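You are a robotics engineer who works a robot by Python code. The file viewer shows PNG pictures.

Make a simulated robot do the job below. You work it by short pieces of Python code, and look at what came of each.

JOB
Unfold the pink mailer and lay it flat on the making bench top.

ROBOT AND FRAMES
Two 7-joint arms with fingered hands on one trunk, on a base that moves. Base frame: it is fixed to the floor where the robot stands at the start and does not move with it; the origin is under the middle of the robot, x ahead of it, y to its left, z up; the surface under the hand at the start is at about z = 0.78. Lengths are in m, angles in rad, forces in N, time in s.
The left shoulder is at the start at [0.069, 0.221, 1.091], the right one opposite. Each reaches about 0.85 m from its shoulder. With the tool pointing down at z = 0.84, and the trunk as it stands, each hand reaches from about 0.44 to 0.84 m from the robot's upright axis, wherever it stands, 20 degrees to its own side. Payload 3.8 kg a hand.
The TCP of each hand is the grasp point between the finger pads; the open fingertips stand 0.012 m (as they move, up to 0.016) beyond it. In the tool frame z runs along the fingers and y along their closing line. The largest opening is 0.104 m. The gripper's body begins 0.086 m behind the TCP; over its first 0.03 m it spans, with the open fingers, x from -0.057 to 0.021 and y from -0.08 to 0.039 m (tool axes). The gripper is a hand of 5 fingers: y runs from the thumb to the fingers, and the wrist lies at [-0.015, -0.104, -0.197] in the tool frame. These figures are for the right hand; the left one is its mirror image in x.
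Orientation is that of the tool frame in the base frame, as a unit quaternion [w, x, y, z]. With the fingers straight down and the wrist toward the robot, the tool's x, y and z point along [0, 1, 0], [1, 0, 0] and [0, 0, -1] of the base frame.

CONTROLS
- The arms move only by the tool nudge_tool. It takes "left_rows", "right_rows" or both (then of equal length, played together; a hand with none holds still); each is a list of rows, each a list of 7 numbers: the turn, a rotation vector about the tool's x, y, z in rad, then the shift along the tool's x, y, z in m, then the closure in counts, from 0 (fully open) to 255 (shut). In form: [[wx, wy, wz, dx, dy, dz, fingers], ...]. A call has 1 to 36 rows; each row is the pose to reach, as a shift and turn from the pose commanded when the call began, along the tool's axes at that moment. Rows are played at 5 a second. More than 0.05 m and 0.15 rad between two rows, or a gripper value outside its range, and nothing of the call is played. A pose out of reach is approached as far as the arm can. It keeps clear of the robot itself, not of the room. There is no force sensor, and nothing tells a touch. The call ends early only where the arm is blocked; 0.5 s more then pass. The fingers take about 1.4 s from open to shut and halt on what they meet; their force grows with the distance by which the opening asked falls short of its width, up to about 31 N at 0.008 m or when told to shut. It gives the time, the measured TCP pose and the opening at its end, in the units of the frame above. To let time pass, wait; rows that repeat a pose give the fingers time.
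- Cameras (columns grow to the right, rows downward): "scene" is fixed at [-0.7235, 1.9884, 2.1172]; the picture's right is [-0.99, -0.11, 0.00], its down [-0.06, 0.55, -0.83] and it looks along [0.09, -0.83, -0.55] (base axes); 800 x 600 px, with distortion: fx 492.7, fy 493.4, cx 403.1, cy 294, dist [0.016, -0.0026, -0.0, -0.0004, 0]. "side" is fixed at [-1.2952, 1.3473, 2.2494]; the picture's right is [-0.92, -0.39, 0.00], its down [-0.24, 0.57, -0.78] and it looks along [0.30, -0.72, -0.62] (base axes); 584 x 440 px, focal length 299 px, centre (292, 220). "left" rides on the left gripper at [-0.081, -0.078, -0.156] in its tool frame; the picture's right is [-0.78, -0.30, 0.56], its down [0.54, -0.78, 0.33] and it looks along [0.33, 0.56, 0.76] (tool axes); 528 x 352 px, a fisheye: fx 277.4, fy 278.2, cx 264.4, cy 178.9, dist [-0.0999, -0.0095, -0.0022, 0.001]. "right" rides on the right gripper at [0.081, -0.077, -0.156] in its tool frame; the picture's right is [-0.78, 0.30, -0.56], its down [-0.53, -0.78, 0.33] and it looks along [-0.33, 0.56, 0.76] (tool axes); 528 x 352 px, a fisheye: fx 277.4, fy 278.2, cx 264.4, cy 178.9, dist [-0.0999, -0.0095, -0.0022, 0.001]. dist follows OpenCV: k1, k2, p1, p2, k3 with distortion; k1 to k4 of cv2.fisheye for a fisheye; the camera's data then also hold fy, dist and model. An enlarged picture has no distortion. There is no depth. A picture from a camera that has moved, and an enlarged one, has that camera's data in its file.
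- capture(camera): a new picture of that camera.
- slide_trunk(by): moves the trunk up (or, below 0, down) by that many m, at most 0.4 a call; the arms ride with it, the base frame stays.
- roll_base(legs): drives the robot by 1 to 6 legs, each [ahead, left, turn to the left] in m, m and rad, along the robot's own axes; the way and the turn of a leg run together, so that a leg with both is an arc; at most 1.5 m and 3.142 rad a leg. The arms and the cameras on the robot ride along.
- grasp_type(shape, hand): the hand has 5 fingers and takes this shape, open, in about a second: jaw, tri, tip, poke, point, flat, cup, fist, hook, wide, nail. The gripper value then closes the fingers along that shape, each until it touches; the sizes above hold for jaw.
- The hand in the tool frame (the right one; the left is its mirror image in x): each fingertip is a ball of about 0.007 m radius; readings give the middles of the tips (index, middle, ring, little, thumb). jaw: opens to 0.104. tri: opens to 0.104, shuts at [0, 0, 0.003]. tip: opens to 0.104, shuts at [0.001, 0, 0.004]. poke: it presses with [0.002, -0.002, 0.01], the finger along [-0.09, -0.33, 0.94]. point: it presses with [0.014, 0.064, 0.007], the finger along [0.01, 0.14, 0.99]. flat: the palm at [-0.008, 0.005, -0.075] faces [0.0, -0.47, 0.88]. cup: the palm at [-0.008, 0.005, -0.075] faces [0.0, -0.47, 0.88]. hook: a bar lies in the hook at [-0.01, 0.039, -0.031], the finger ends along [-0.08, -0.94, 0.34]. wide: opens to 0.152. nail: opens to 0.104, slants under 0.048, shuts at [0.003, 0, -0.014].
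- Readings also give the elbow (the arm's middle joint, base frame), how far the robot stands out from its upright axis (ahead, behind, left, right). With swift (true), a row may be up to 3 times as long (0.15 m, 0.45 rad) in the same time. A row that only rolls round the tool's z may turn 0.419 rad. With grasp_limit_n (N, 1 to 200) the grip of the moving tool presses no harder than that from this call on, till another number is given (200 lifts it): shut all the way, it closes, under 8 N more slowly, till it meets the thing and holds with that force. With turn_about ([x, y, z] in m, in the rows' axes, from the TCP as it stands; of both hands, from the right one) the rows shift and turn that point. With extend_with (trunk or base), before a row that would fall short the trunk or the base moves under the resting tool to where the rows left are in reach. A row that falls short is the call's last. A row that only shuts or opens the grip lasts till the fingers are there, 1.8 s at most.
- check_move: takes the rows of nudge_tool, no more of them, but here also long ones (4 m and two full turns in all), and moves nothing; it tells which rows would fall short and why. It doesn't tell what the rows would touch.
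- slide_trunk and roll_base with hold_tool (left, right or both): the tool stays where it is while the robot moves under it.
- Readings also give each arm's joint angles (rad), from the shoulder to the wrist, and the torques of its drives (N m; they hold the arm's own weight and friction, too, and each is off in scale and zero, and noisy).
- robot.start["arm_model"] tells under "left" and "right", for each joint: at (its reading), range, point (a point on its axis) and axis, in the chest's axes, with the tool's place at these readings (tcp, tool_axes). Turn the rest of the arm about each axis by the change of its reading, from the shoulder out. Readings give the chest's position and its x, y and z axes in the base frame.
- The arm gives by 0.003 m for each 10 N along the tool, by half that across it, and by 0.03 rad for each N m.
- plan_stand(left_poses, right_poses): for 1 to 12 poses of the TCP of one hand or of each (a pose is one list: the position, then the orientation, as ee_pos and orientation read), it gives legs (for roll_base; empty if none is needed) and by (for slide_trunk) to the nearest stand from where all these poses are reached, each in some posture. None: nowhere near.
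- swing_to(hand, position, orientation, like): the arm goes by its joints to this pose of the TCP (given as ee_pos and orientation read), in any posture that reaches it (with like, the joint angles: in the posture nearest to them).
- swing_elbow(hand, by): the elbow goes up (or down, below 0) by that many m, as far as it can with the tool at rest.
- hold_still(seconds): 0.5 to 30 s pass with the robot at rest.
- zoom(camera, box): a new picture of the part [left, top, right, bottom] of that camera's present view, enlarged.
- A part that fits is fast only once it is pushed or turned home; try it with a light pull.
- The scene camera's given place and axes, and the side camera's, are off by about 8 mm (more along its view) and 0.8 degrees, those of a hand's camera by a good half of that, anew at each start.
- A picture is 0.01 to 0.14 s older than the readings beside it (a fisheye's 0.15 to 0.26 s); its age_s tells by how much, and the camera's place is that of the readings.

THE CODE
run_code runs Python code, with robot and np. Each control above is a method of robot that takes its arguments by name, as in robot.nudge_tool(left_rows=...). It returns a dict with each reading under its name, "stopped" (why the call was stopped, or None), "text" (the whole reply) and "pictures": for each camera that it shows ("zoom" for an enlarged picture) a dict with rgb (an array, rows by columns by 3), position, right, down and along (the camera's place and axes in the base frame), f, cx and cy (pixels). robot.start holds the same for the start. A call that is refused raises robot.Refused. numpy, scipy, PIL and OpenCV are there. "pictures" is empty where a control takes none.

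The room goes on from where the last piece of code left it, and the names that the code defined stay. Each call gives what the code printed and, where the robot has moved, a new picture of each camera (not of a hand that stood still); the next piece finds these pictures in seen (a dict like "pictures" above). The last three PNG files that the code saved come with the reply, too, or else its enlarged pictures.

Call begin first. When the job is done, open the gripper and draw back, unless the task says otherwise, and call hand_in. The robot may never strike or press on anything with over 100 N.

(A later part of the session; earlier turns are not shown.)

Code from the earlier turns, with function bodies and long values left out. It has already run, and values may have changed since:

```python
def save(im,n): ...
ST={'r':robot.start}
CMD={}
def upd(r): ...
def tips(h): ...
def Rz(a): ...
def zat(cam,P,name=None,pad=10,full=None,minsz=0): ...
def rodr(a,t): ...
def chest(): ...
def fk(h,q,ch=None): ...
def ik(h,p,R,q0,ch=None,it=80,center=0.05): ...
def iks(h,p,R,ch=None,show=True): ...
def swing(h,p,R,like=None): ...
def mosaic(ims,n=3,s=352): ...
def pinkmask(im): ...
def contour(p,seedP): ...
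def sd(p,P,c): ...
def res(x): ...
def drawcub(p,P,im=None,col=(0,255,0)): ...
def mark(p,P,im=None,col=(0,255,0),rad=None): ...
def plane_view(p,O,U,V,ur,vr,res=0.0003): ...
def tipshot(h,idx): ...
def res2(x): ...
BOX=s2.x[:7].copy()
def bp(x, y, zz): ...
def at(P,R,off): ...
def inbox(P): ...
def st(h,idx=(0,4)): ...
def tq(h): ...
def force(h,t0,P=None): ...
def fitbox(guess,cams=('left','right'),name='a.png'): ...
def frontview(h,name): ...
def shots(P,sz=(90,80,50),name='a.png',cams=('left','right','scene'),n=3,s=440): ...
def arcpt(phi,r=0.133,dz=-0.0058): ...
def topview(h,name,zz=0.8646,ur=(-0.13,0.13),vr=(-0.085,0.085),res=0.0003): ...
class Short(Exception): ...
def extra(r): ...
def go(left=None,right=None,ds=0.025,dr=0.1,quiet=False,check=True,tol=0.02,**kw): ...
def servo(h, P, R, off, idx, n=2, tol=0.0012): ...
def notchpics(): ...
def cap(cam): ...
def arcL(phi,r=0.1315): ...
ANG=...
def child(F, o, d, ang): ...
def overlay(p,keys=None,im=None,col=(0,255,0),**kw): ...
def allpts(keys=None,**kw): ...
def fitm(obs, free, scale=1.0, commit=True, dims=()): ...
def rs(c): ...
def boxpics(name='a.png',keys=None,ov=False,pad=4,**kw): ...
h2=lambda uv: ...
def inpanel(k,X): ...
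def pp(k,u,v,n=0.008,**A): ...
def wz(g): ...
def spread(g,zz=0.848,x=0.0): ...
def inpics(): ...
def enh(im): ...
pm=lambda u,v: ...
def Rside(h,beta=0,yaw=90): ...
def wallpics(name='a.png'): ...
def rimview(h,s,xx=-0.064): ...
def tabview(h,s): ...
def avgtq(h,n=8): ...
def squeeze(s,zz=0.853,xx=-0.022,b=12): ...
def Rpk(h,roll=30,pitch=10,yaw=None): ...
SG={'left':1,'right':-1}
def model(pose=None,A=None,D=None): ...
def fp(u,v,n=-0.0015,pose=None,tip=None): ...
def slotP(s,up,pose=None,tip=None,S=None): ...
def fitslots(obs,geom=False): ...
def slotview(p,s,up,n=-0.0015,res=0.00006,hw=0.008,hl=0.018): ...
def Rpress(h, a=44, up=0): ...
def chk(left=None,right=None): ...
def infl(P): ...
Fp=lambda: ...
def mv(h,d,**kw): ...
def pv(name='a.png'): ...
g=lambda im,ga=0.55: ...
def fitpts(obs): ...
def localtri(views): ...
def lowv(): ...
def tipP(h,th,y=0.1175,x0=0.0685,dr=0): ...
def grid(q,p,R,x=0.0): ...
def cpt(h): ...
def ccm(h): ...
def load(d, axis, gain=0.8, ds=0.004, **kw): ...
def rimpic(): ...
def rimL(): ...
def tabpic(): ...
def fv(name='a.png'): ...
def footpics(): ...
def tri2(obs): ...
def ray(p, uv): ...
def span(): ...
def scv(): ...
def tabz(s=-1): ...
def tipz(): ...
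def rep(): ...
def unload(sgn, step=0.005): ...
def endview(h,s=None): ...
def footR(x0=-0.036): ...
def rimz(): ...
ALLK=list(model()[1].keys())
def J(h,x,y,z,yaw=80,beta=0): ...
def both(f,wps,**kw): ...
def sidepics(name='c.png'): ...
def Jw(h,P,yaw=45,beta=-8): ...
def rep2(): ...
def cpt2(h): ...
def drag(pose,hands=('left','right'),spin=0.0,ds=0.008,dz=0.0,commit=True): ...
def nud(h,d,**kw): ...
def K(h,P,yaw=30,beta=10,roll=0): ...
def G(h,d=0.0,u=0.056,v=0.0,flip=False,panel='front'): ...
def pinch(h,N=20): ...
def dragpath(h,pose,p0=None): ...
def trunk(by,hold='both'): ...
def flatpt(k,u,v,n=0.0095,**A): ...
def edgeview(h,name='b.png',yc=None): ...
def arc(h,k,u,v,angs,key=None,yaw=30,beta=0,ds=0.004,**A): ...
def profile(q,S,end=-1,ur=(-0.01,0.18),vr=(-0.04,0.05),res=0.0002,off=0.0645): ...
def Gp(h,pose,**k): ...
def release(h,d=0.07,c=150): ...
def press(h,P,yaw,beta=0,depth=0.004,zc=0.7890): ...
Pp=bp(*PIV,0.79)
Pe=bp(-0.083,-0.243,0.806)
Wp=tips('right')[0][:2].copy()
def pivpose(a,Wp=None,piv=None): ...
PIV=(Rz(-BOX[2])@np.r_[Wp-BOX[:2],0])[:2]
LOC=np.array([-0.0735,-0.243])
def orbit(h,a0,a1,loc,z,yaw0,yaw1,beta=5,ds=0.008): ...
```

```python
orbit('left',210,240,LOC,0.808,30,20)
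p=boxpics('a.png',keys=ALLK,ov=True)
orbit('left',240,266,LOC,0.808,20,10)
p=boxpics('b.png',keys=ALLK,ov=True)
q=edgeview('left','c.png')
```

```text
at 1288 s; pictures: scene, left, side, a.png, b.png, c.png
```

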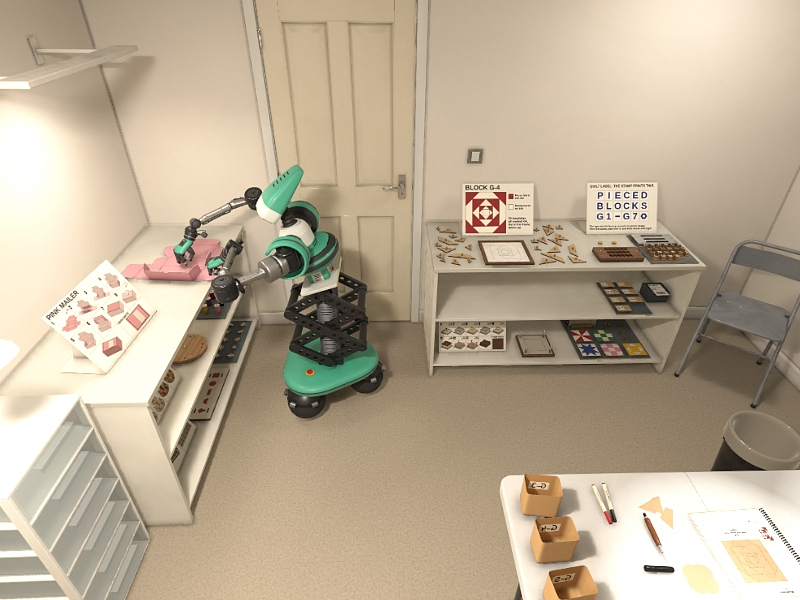

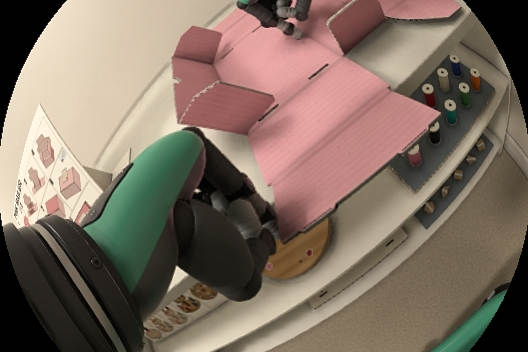

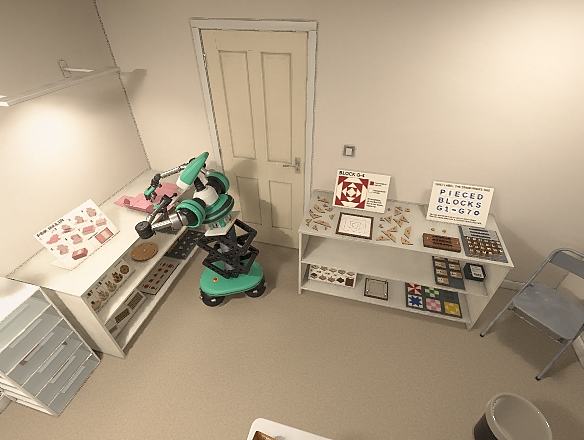

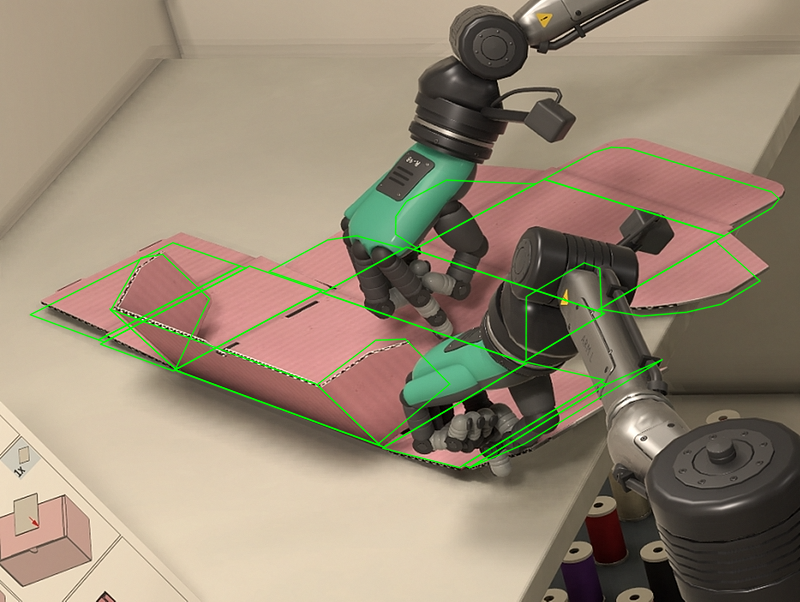

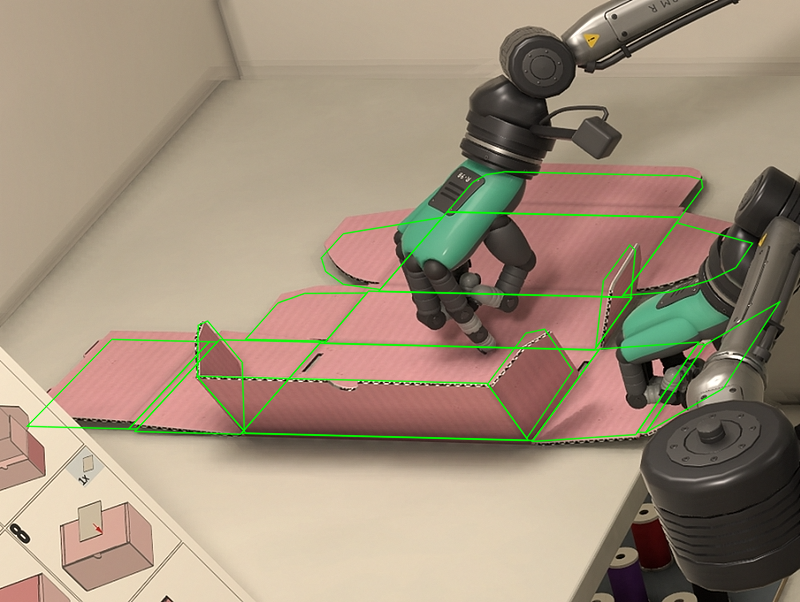

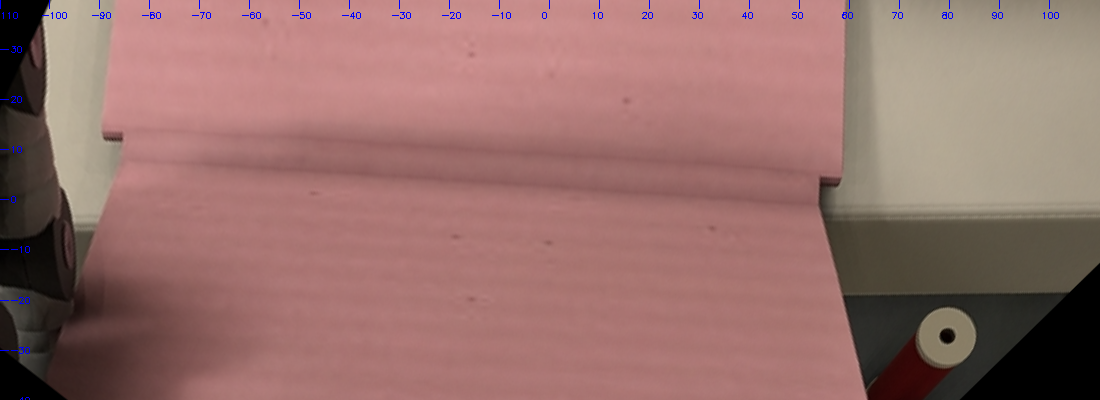

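```python
orbit('left',266,270.3,LOC,0.808,10,10,ds=0.003); print(BOX[:3])
go(left=[(CMD['left'][0]+[0,0.015,0],None),(CMD['left'][0]+[-0.01,0.02,0.06],None)],quiet=True,ds=0.012)
Pp=flatpt('sideR',0.064,0.028); print(Pp)
go(right=[(CMD['right'][0]+[0,0,0.03],None),K('right',bp(0.03,-0.07,0.88),60,0),K('right',Pp+[0,0,0.08],65,0),K('right',Pp+[0,0,0.012],65,0)],ds=0.015)
T0={h:tq(h) for h in SG}
press('right',Pp,65,depth=0.003)
P0=flatpt('innR',0.058,-0.042); print(P0)
go(left=[K('left',P0+[0.006,0,0.06],40,0),K('left',P0+[0.004,0,0.03],40,0),K('left',P0+[0,0,0.002],40,0)],ds=0.008)
q=edgeview('left','a.png'); q2=edgeview('right','b.png')
```

```text
[  0.6357  -0.1261 270.3   ]
[ 0.4594 -0.155   0.7907]
right p [ 0.4565 -0.1606  0.8064] err [-0.9 -0.6 -1.3] [-0.1  0.   0. ] w 0.0002
right press tip [ 0.4558 -0.1593  0.7912] err [0.9 0.5 1.7] F [1.3 0.9 2.3]
[ 0.3765 -0.0855  0.7907]
left p [ 0.3741 -0.0829  0.7975] err [ 1.5 -1.2 -0.2] [-0.2  0.2 -0.1] w 0.0
at 1302 s; pictures: scene, right, left, side, a.png, b.png
```

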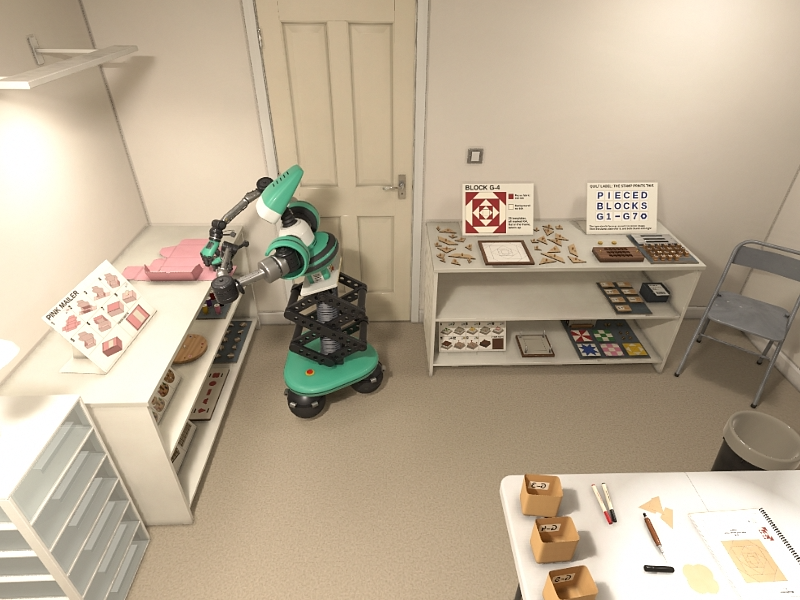

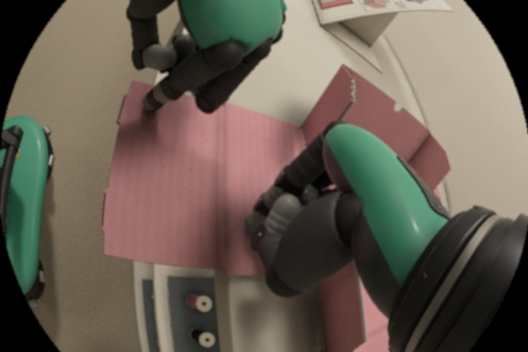

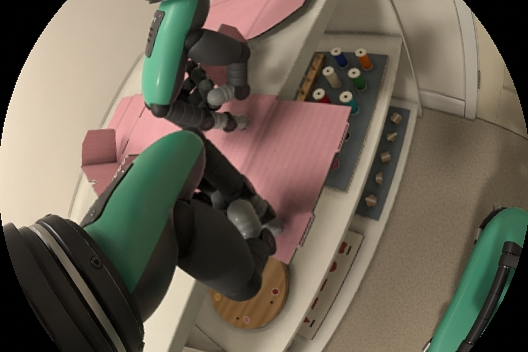

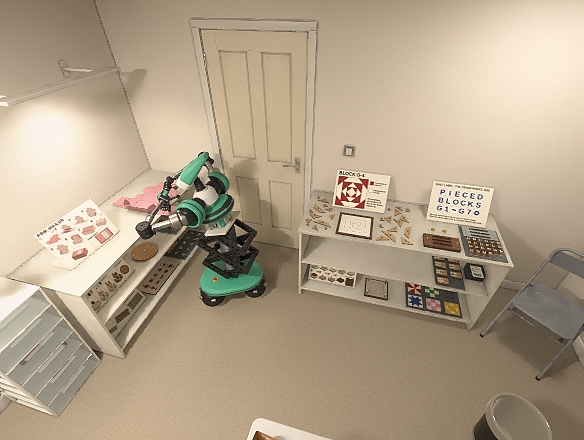

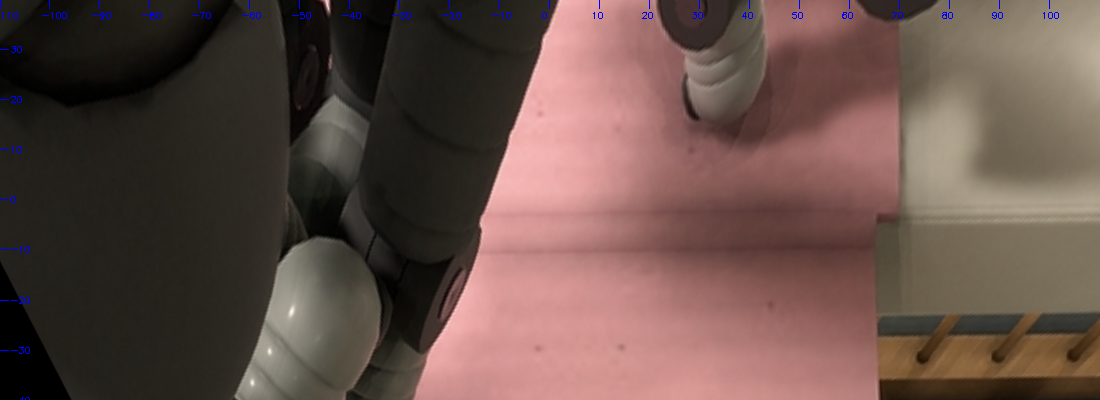

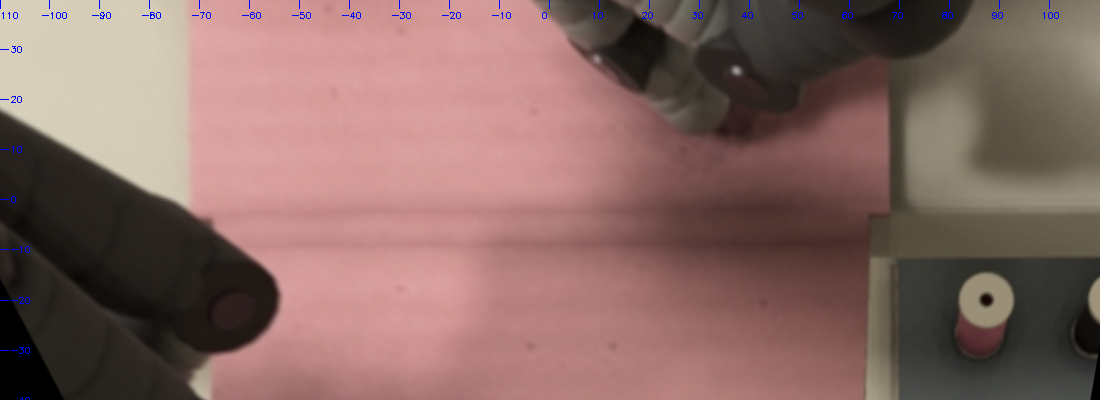

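```python
def edgeview(h,name='b.png',yc=None,vr=(-0.10,0.03)):
    yc=BOX[1] if yc is None else yc
    q=zat(h,[[0.442+u,yc+v,0.78] for v in(-0.1,0.1) for u in vr],pad=4)
    im=plane_view(q,[0.442,yc,0.782],[0,-1,0],[1,0,0],(-0.10,0.10),vr,res=0.00025)
    if name: save(im,name)
    return im
BOX[:3]=[0.6340,-0.125,270.3]
go(right=[(CMD['right'][0]+[0,0,0.03],None),K('right',[0.335,-0.165,0.83],60,0),K('right',[0.335,-0.165,0.776],60,0)],ds=0.012)
print(tips('right')[0])
save(np.vstack([edgeview('left',None,vr=(-0.12,0.02)),edgeview('right',None,vr=(-0.12,0.02))]),'a.png')
```

```text
right p [ 0.3323 -0.1705  0.7805] err [-0.4 -0.7 -0.5] [-0.1  0.   0.1] w 0.0002
[ 0.3295 -0.1687  0.7776]
at 1308 s; pictures: scene, right, side, a.png
```

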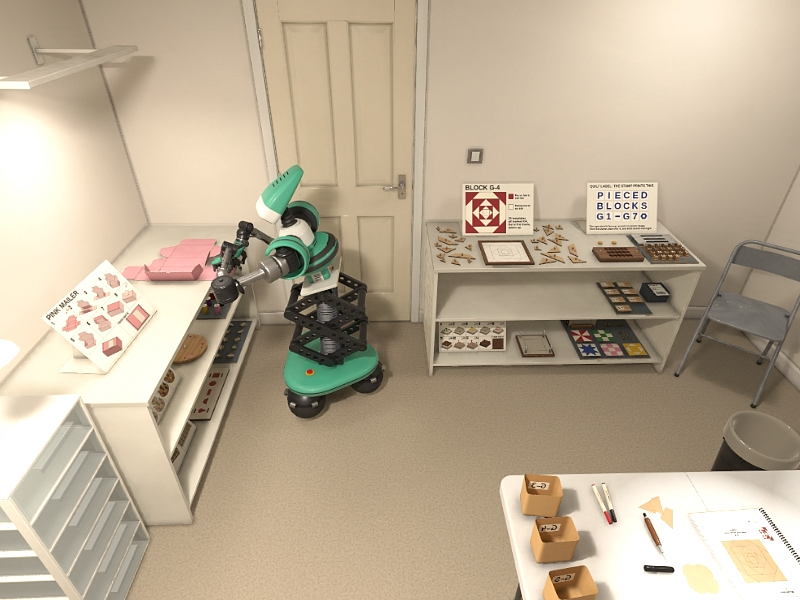

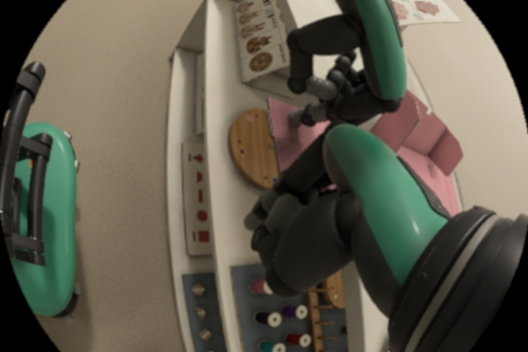

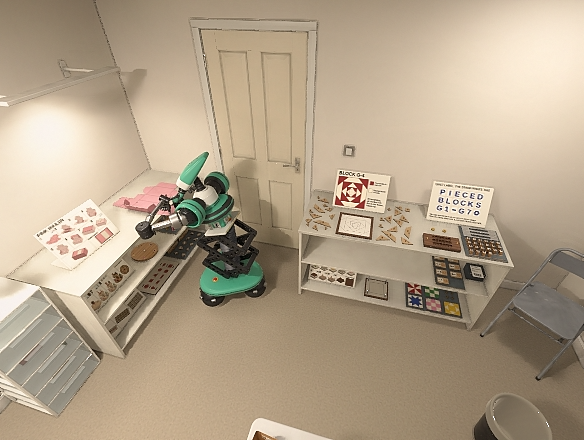

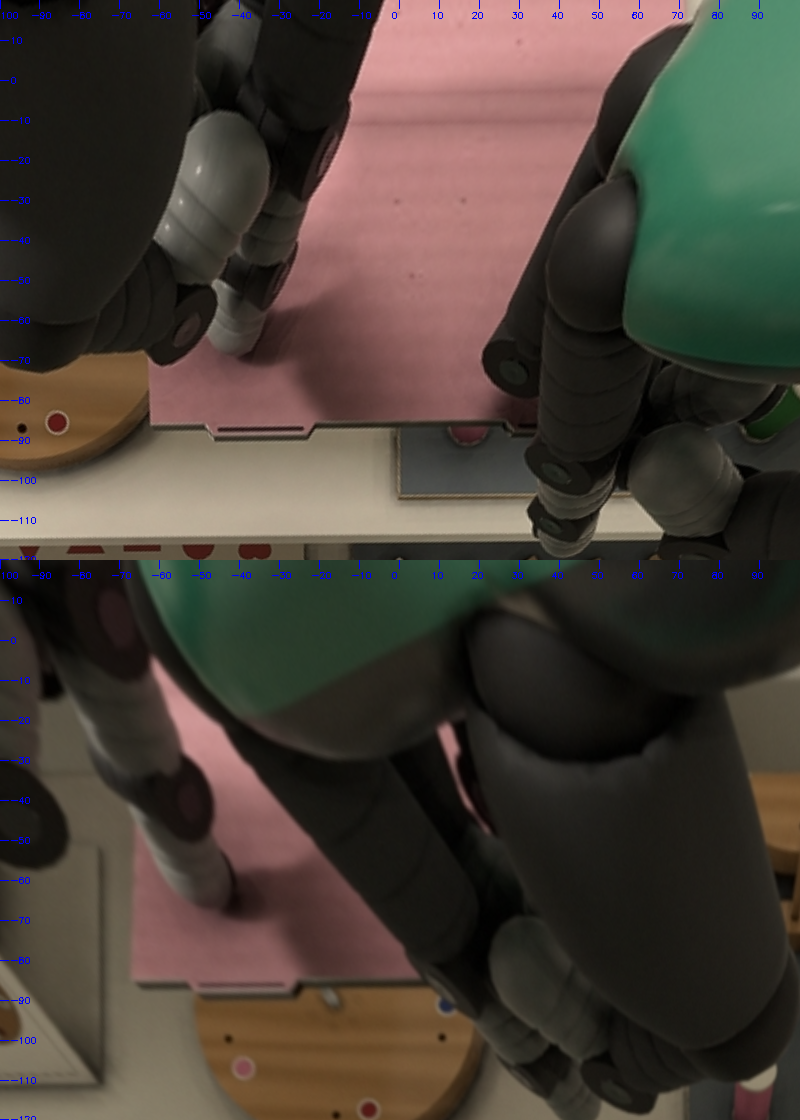

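```python
nud('right',[0,0,0.002]); nud('right',[0.018,0,0],ds=0.003); print(tips('right')[0])
save(np.vstack([edgeview('left',None,vr=(-0.10,0.02))]),'a.png')
```

```text
[ 0.3473 -0.1692  0.7788]
at 1311 s; pictures: scene, right, side, a.png
```

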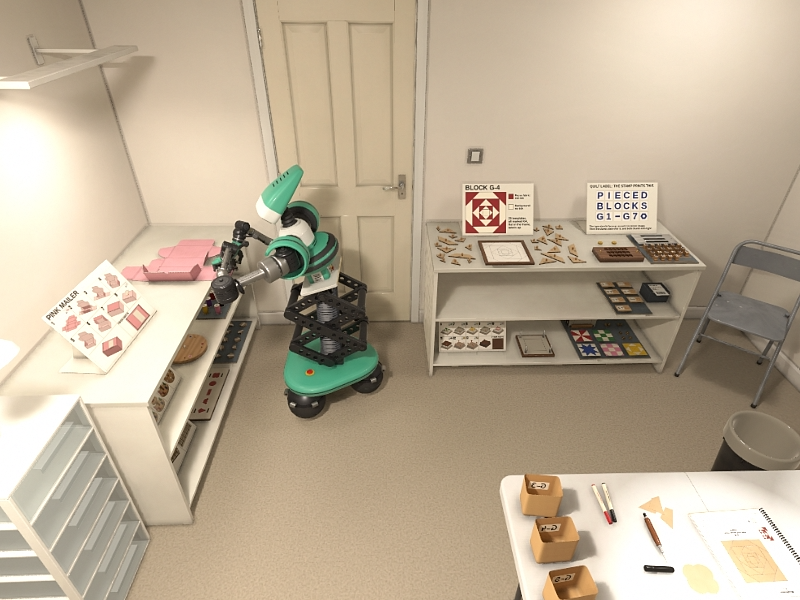

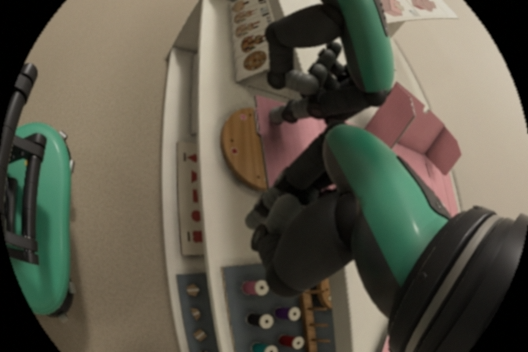

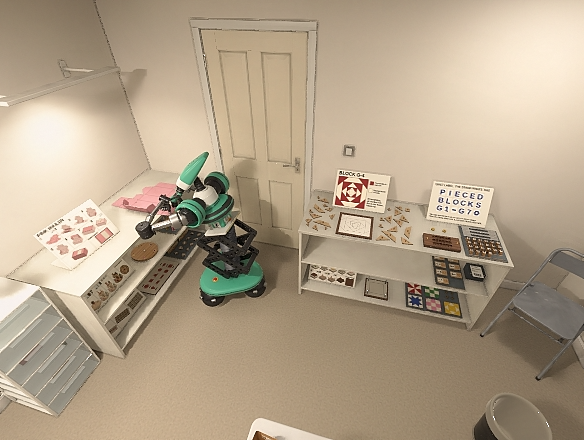

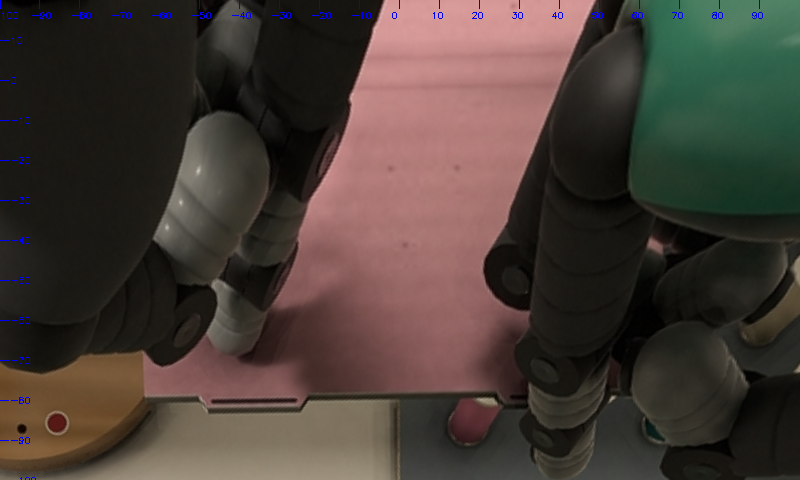

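```python
BOX[:3]=[0.6415,-0.124,270.8]
Pp=flatpt('sideR',0.062,0.028)
go(right=[(CMD['right'][0]+[-0.008,0,0],None),(CMD['right'][0]+[-0.008,-0.005,0.05],None),K('right',Pp+[0,0,0.04],65,0),K('right',Pp+[0,0,0.012],65,0)],ds=0.012)
T0={h:tq(h) for h in SG}
press('right',Pp,65,depth=0.0035)
e1=edgeview('right',None,vr=(-0.04,0.03))
arc('left','innR',0.060,-0.042,[0,-6,-12,-17],yaw=40); upd(robot.hold_still(seconds=2))
arc('left','innR',0.060,-0.042,[-8,0,15],yaw=40,ds=0.006)
go(left=[K('left',[0.38,0.03,0.88],40,0)],right=[(CMD['right'][0]+[0,-0.01,0.06],None)],ds=0.015,quiet=True)
save(e1,'a.png'); ANG.update(sideR=2,rimR=-3,innR=3)
z1=zat('scene',allpts(['sideR','innR']),pad=4); save(z1['rgb'],'b.png')
save(profile(z1,'R',-1,vr=(-0.03,0.03)),'c.png')
```

```text
right p [ 0.4637 -0.1586  0.8073] err [-1.9  0.8 -0.4] [-0.1 -0.1  0.1] w 0.0002
right press tip [ 0.4629 -0.1607  0.7912] err [ 0.1 -1.4  3.8] F [0.1 0.9 7.3]
at 1326 s; pictures: scene, right, left, side, a.png, b.png, c.png
```

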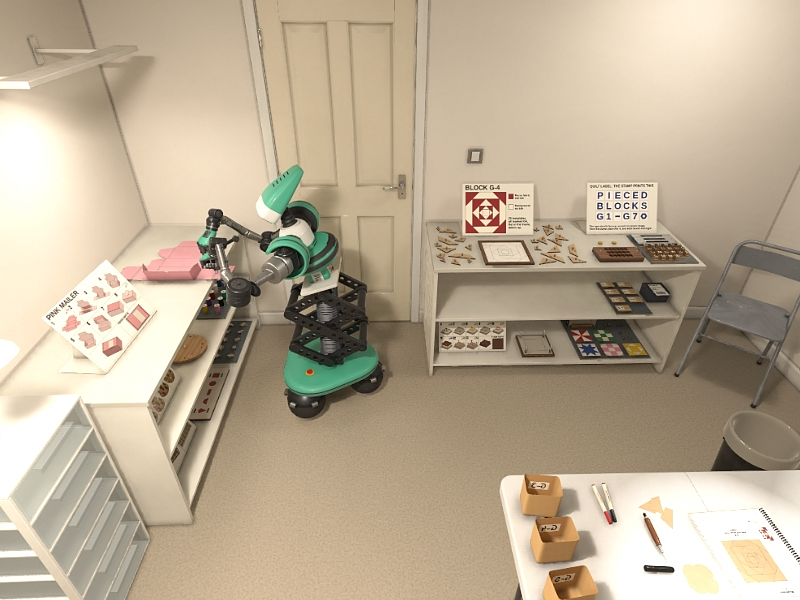

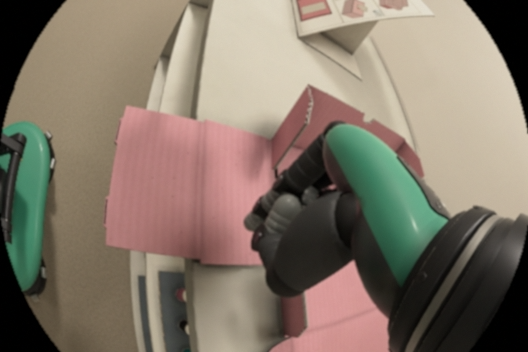

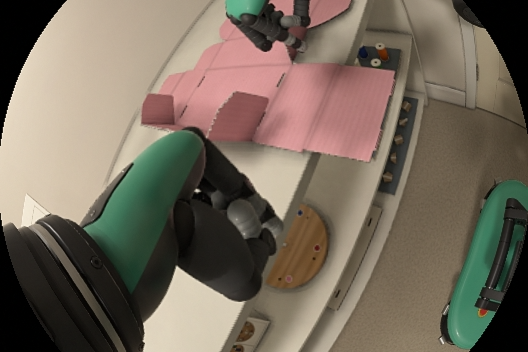

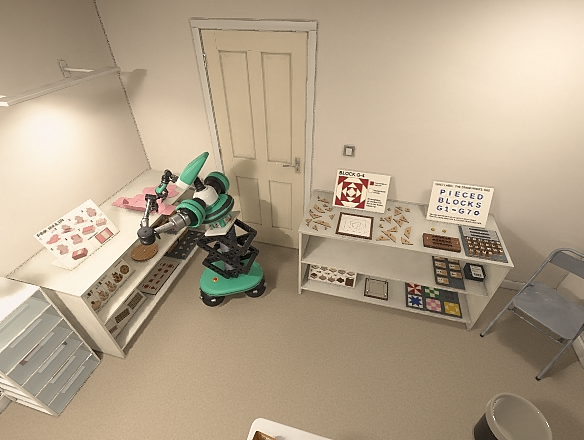

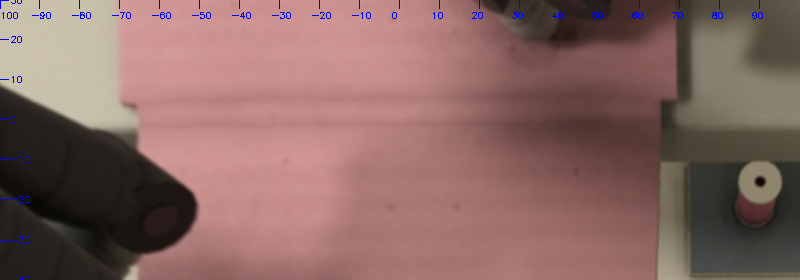

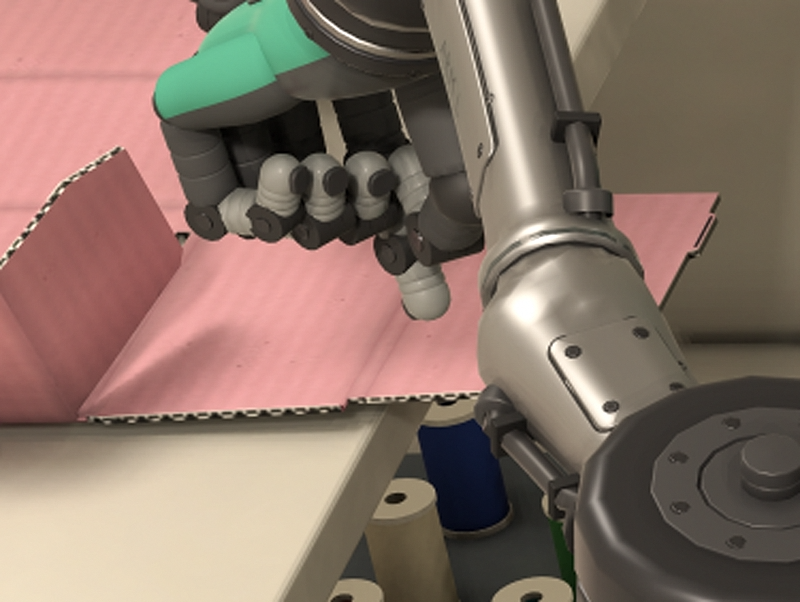

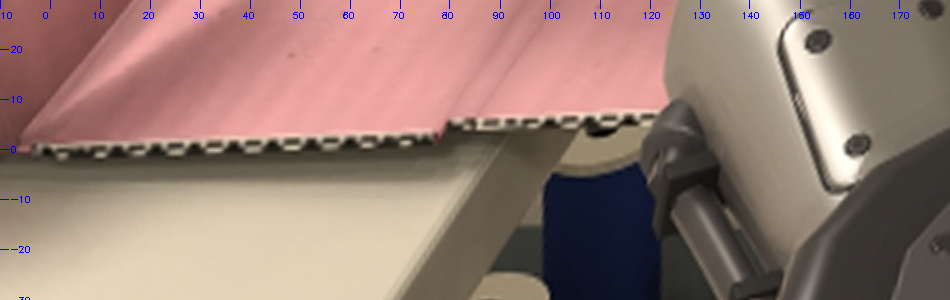

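```python
go(right=[K('right',Pp+[0,0,0.012],65,0)],left=[K('left',flatpt('innR',0.060,-0.042,innR=20),40,0)],ds=0.015,quiet=True)
T0={h:tq(h) for h in SG}; press('right',Pp,65,depth=0.003)
arc('left','innR',0.060,-0.042,[0,-10,-20],yaw=40); upd(robot.hold_still(seconds=1.5))
arc('left','innR',0.060,-0.042,[-8,0,15],yaw=40,ds=0.006)
Pe=bp(0.088,-0.093,0.793); print(Pe)
go(left=[K('left',[0.40,0.0,0.87],40,0),K('left',[0.42,0.08,0.93],40,0)],right=[(CMD['right'][0]+[0,0,0.085],None),K('right',Pe+[0.004,0,0.085],40,0)],ds=0.015,quiet=True)
go(right=[K('right',Pe+[0.004,0,0.0],40,0)],ds=0.012); print(tips('right')[0])
p=boxpics('b.png',keys=ALLK,ov=True)
shots([Pe],sz=(100,160,60))
```

```text
right press tip [ 0.4646 -0.1598  0.7906] err [ 1.  -0.1  1.5] F [-0.6  0.8  5. ]
[ 0.5497 -0.2133  0.793 ]
right p [ 0.5491 -0.2175  0.7974] err [-0.8 -0.5 -0.6] [ 0.2  0.  -0. ] w 0.0002
[ 0.5473 -0.2146  0.7948]
at 1343 s; pictures: scene, right, left, side, b.png, a.png
```

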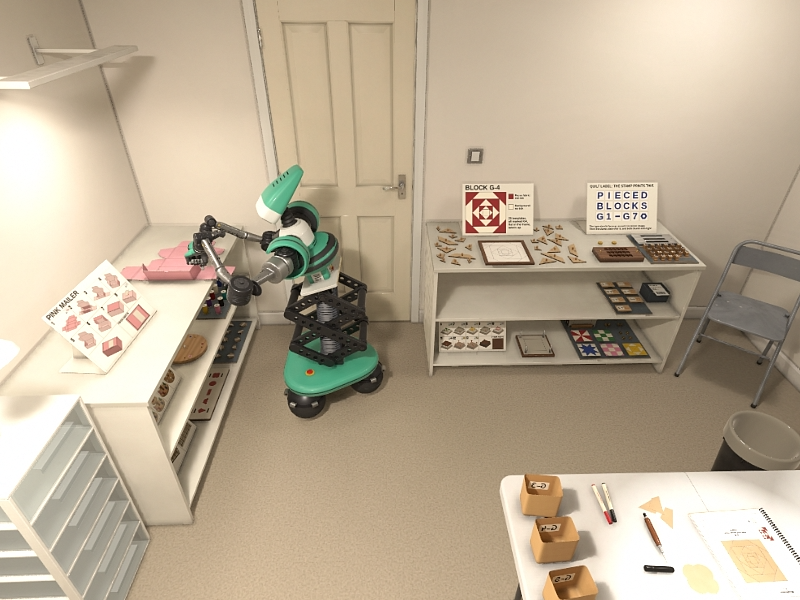

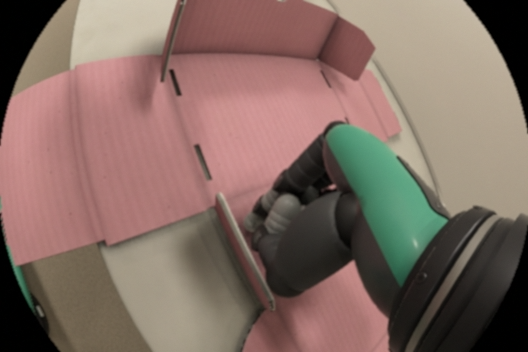

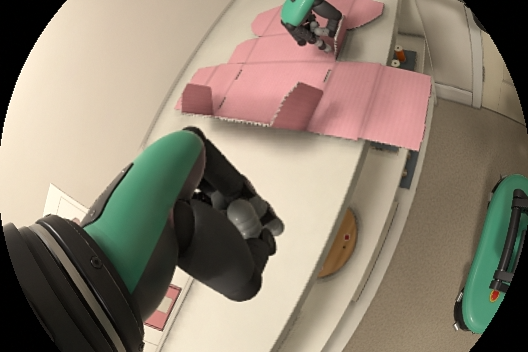

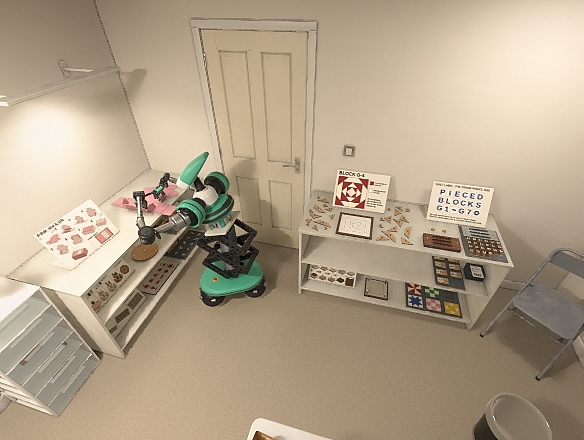

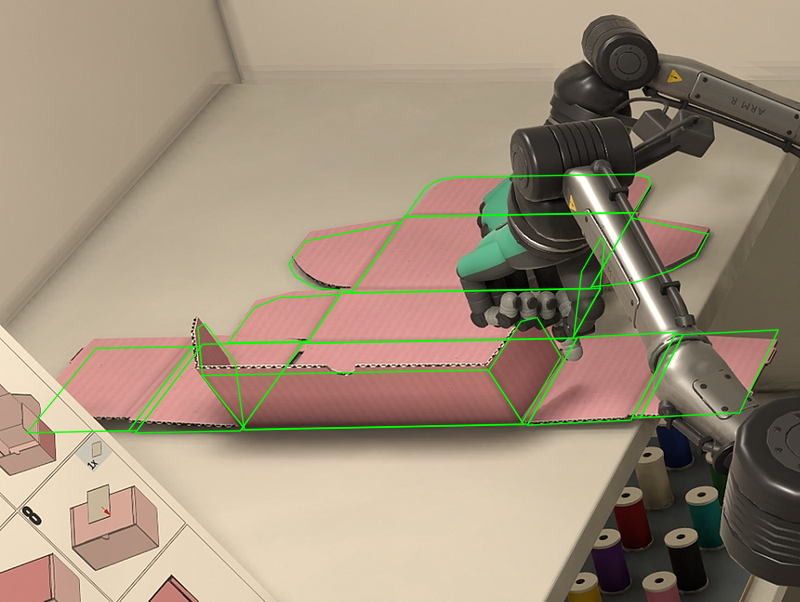

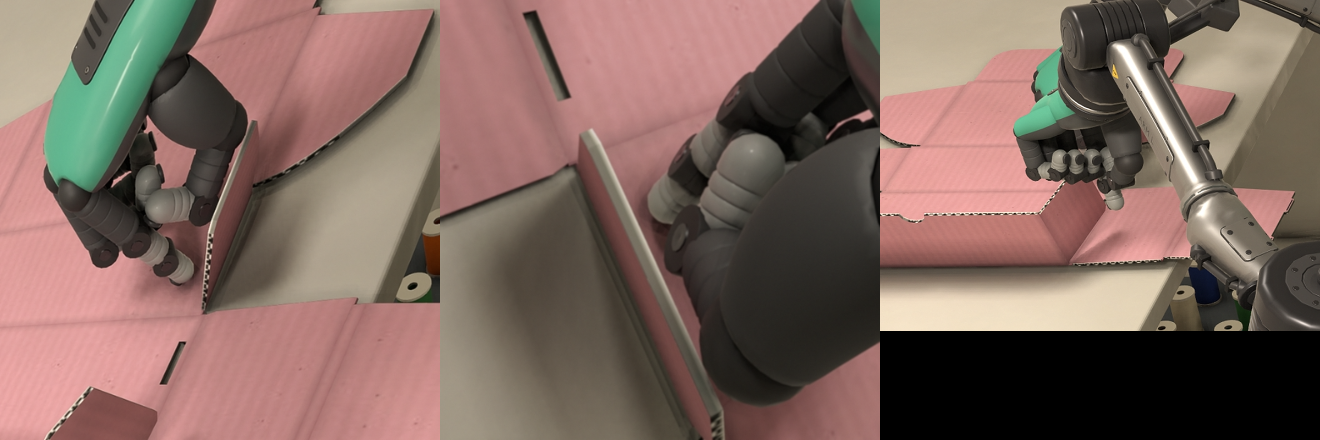

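```python
go(right=[K('right',Pe+[0.004,0,-0.0005],60,-18)],ds=0.012); print(tips('right')[0])
go(right=[K('right',Pe+[-0.008,0,-0.001],60,-18)],ds=0.004); go(right=[K('right',Pe+[-0.058,0,-0.001],60,-18)],ds=0.006); print(tips('right')[0])
BOX[0]-=0.05
p=boxpics('b.png',keys=ALLK,ov=True)
shots([CMD['right'][0]],sz=(100,160,60))
```

```text
right p [ 0.5513 -0.2167  0.7982] err [-1.1 -0.1 -0.7] [-0.1  0.1 -0. ] w 0.0002
[ 0.5481 -0.2153  0.7956]
right p [ 0.5394 -0.2172  0.7972] err [-1.  -0.7 -1.2] [ 0.  -0.1 -0.1] w 0.0002
right p [ 0.4903 -0.2171  0.7987] err [ 0.  -0.6  0.3] [ 0. -0. -0.] w 0.0002
[ 0.4887 -0.2157  0.7946]
at 1348 s; pictures: scene, right, side, b.png, a.png
```

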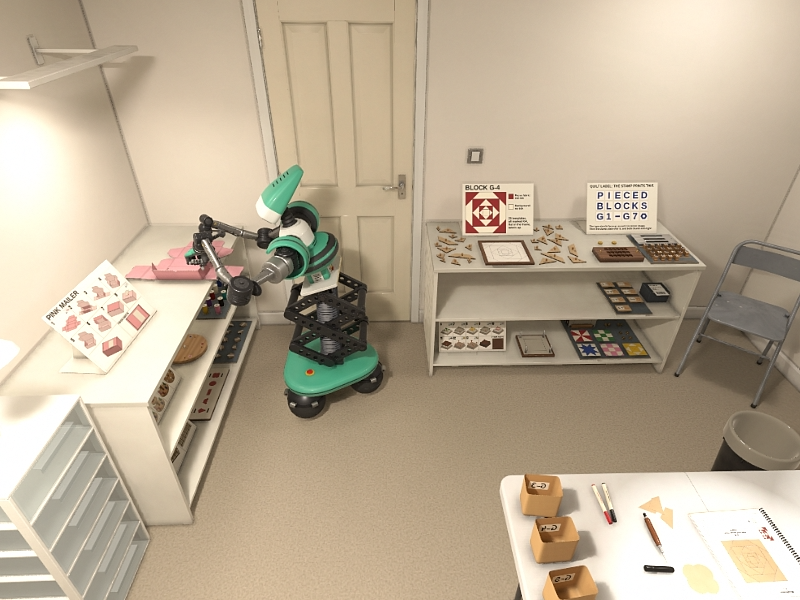

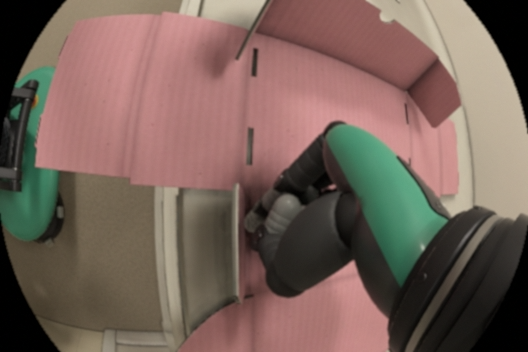

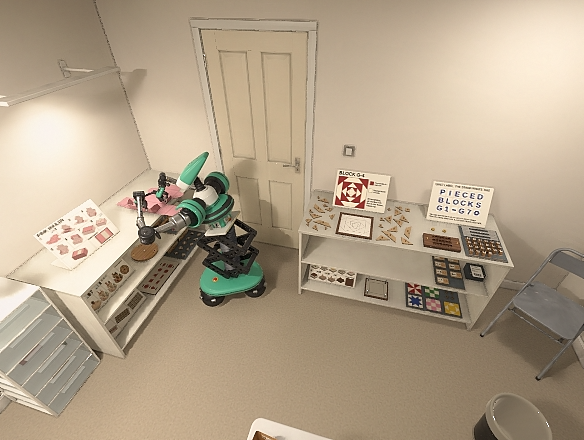

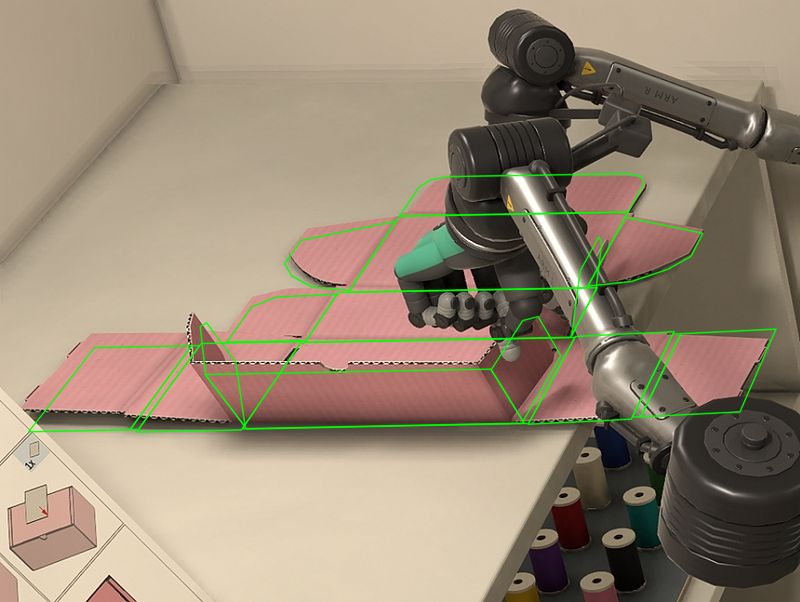

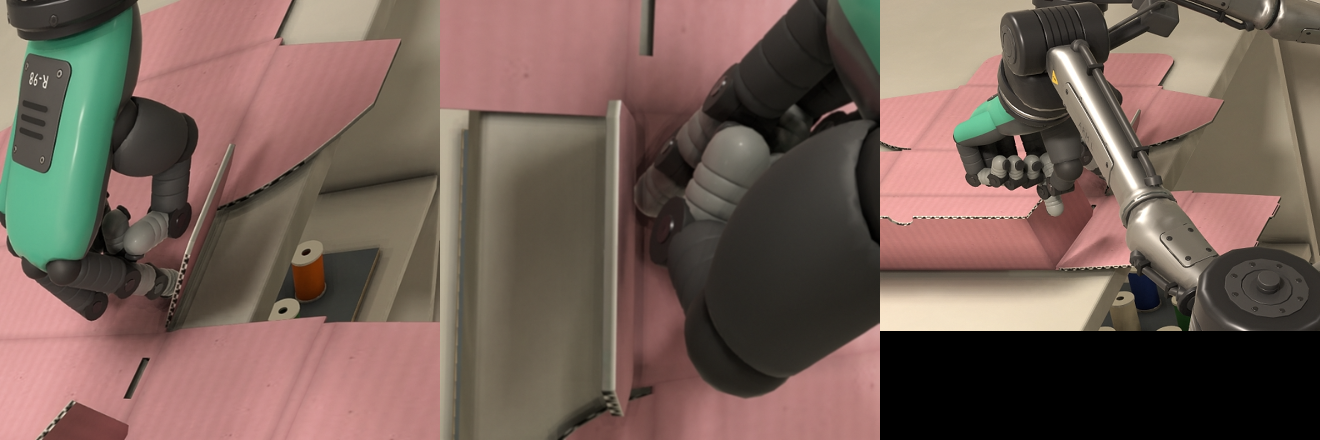

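```python
go(right=[K('right',Pe+[-0.106,0,-0.001],60,-18)],ds=0.006); BOX[0]-=0.048
Pp=bp(0.03,-0.055,0.79); print(Pp)
go(right=[K('right',Pe+[-0.098,-0.02,0.03],55,-5)],ds=0.01,quiet=True)
Pp=bp(0.0,-0.05,0.79)
go(left=[K('left',[0.49,-0.02,0.93],60,0),K('left',Pp+[0,0,0.10],60,0),K('left',Pp+[0,0,0.014],60,0)],ds=0.015)
T0={h:tq(h) for h in SG}; press('left',Pp,60,depth=0.003)
p=boxpics('b.png',keys=ALLK,ov=True)
q=zat('right',allpts(['ebR','sideR','back']),pad=10); save(overlay(q,['ebR','sideR','back','floor','dustR']),'a.png')
```

```text
right p [ 0.4421 -0.2184  0.7974] err [-0.2 -1.9 -1. ] [-0.1 -0.  -0.1] w 0.0002
[ 0.4889 -0.1548  0.79  ]
left p [ 0.4914 -0.12    0.8094] err [ 0.2 -0.1  0.4] [-0.1 -0.  -0. ] w 0.0
left press tip [ 0.491  -0.1207  0.7891] err [ 1.5 -0.7  2.5] F [ 2.4 -0.6  2.1]
at 1359 s; pictures: scene, right, left, side, b.png, a.png
```

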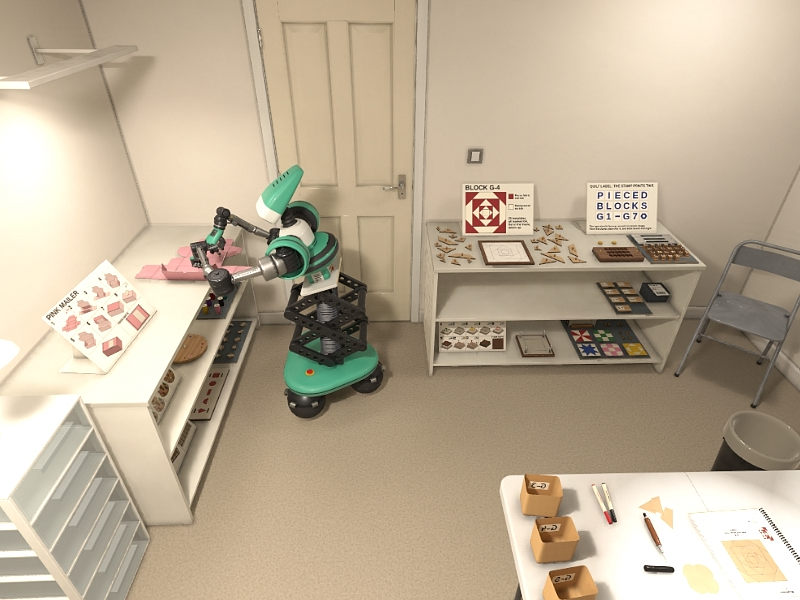

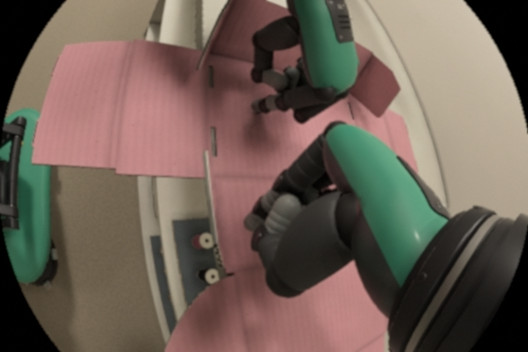

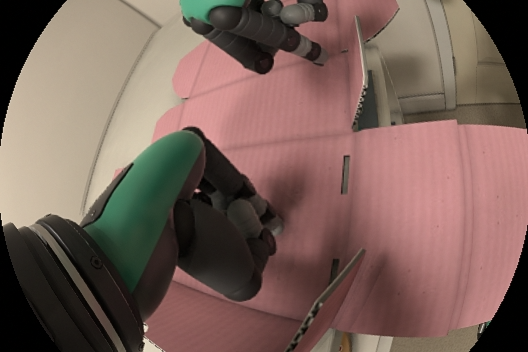

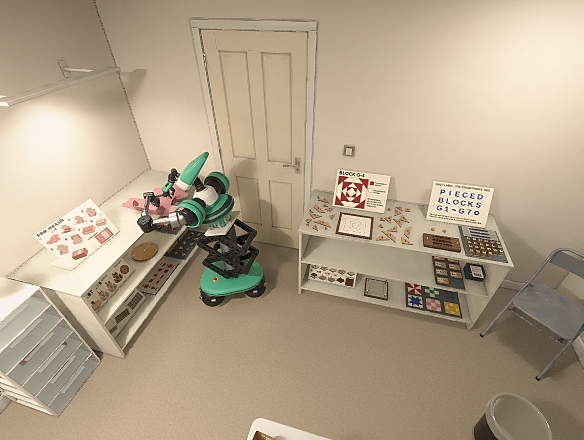

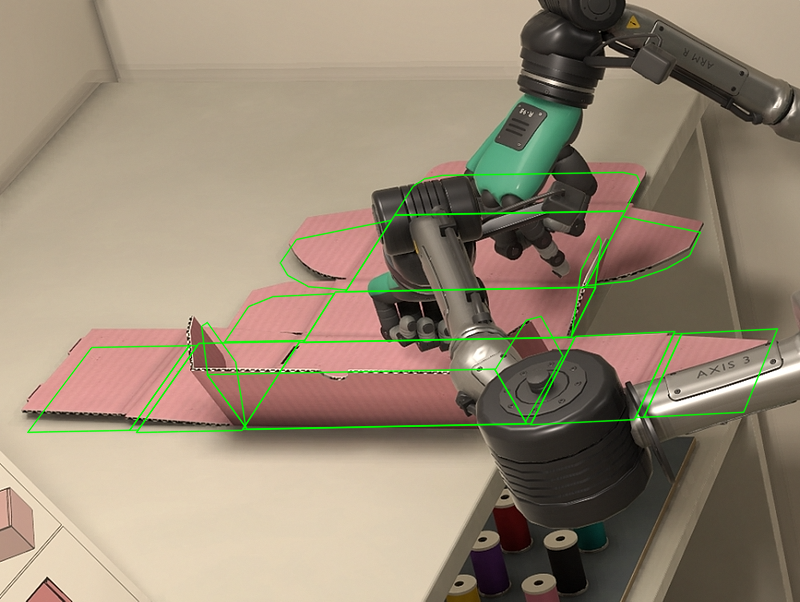

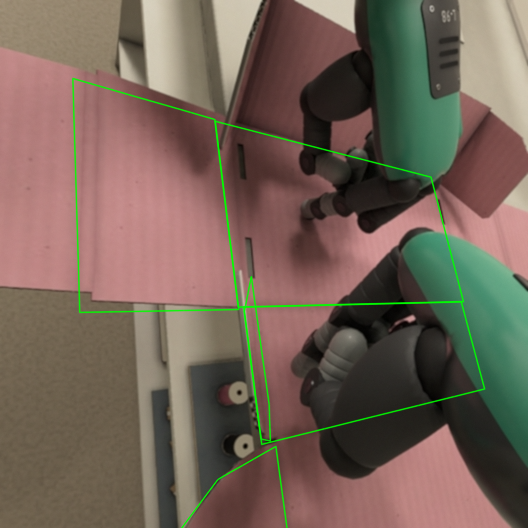

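```python
BOX[:3]=[0.5425,-0.124,269.6]
P=flatpt('ebR',0.048,0.038,ebR=85); print(P)
go(right=[K('right',P+[0.003,0,0],55,0)],ds=0.01,quiet=True)
arc('right','ebR',0.048,0.038,[70,55,40,25,10,0,-10,-20],yaw=55,ds=0.006); upd(robot.hold_still(seconds=2))
qa=zat('left',allpts(['ebR'],A={'ebR':0}),pad=25)
arc('right','ebR',0.048,0.038,[-8,5,20],yaw=55,ds=0.006); ANG['ebR']=0
P=flatpt('sideR',0.066,0.035,sideR=20)
go(right=[K('right',[0.38,-0.21,0.83],55,0),K('right',P,55,0)],ds=0.012,quiet=True)
arc('right','sideR',0.066,0.035,[10,0,-6,-11],yaw=55); upd(robot.hold_still(seconds=2))
qb=zat('left',allpts(['sideR','ebR']),pad=15)
arc('right','sideR',0.066,0.035,[-4,5,20],yaw=55,ds=0.006)
go(right=[K('right',[0.40,-0.30,0.88],50,0)],ds=0.015,quiet=True)
qc=zat('right',allpts(['sideR','ebR','innR']),pad=10)
save(mosaic([qa['rgb'],qb['rgb'],overlay(qc,['sideR','innR','ebR','dustR','back'])],3,528),'a.png')
p=boxpics('b.png',keys=ALLK,ov=True)
```

```text
[ 0.438  -0.2283  0.8298]
at 1381 s; pictures: scene, right, side, a.png, b.png
```

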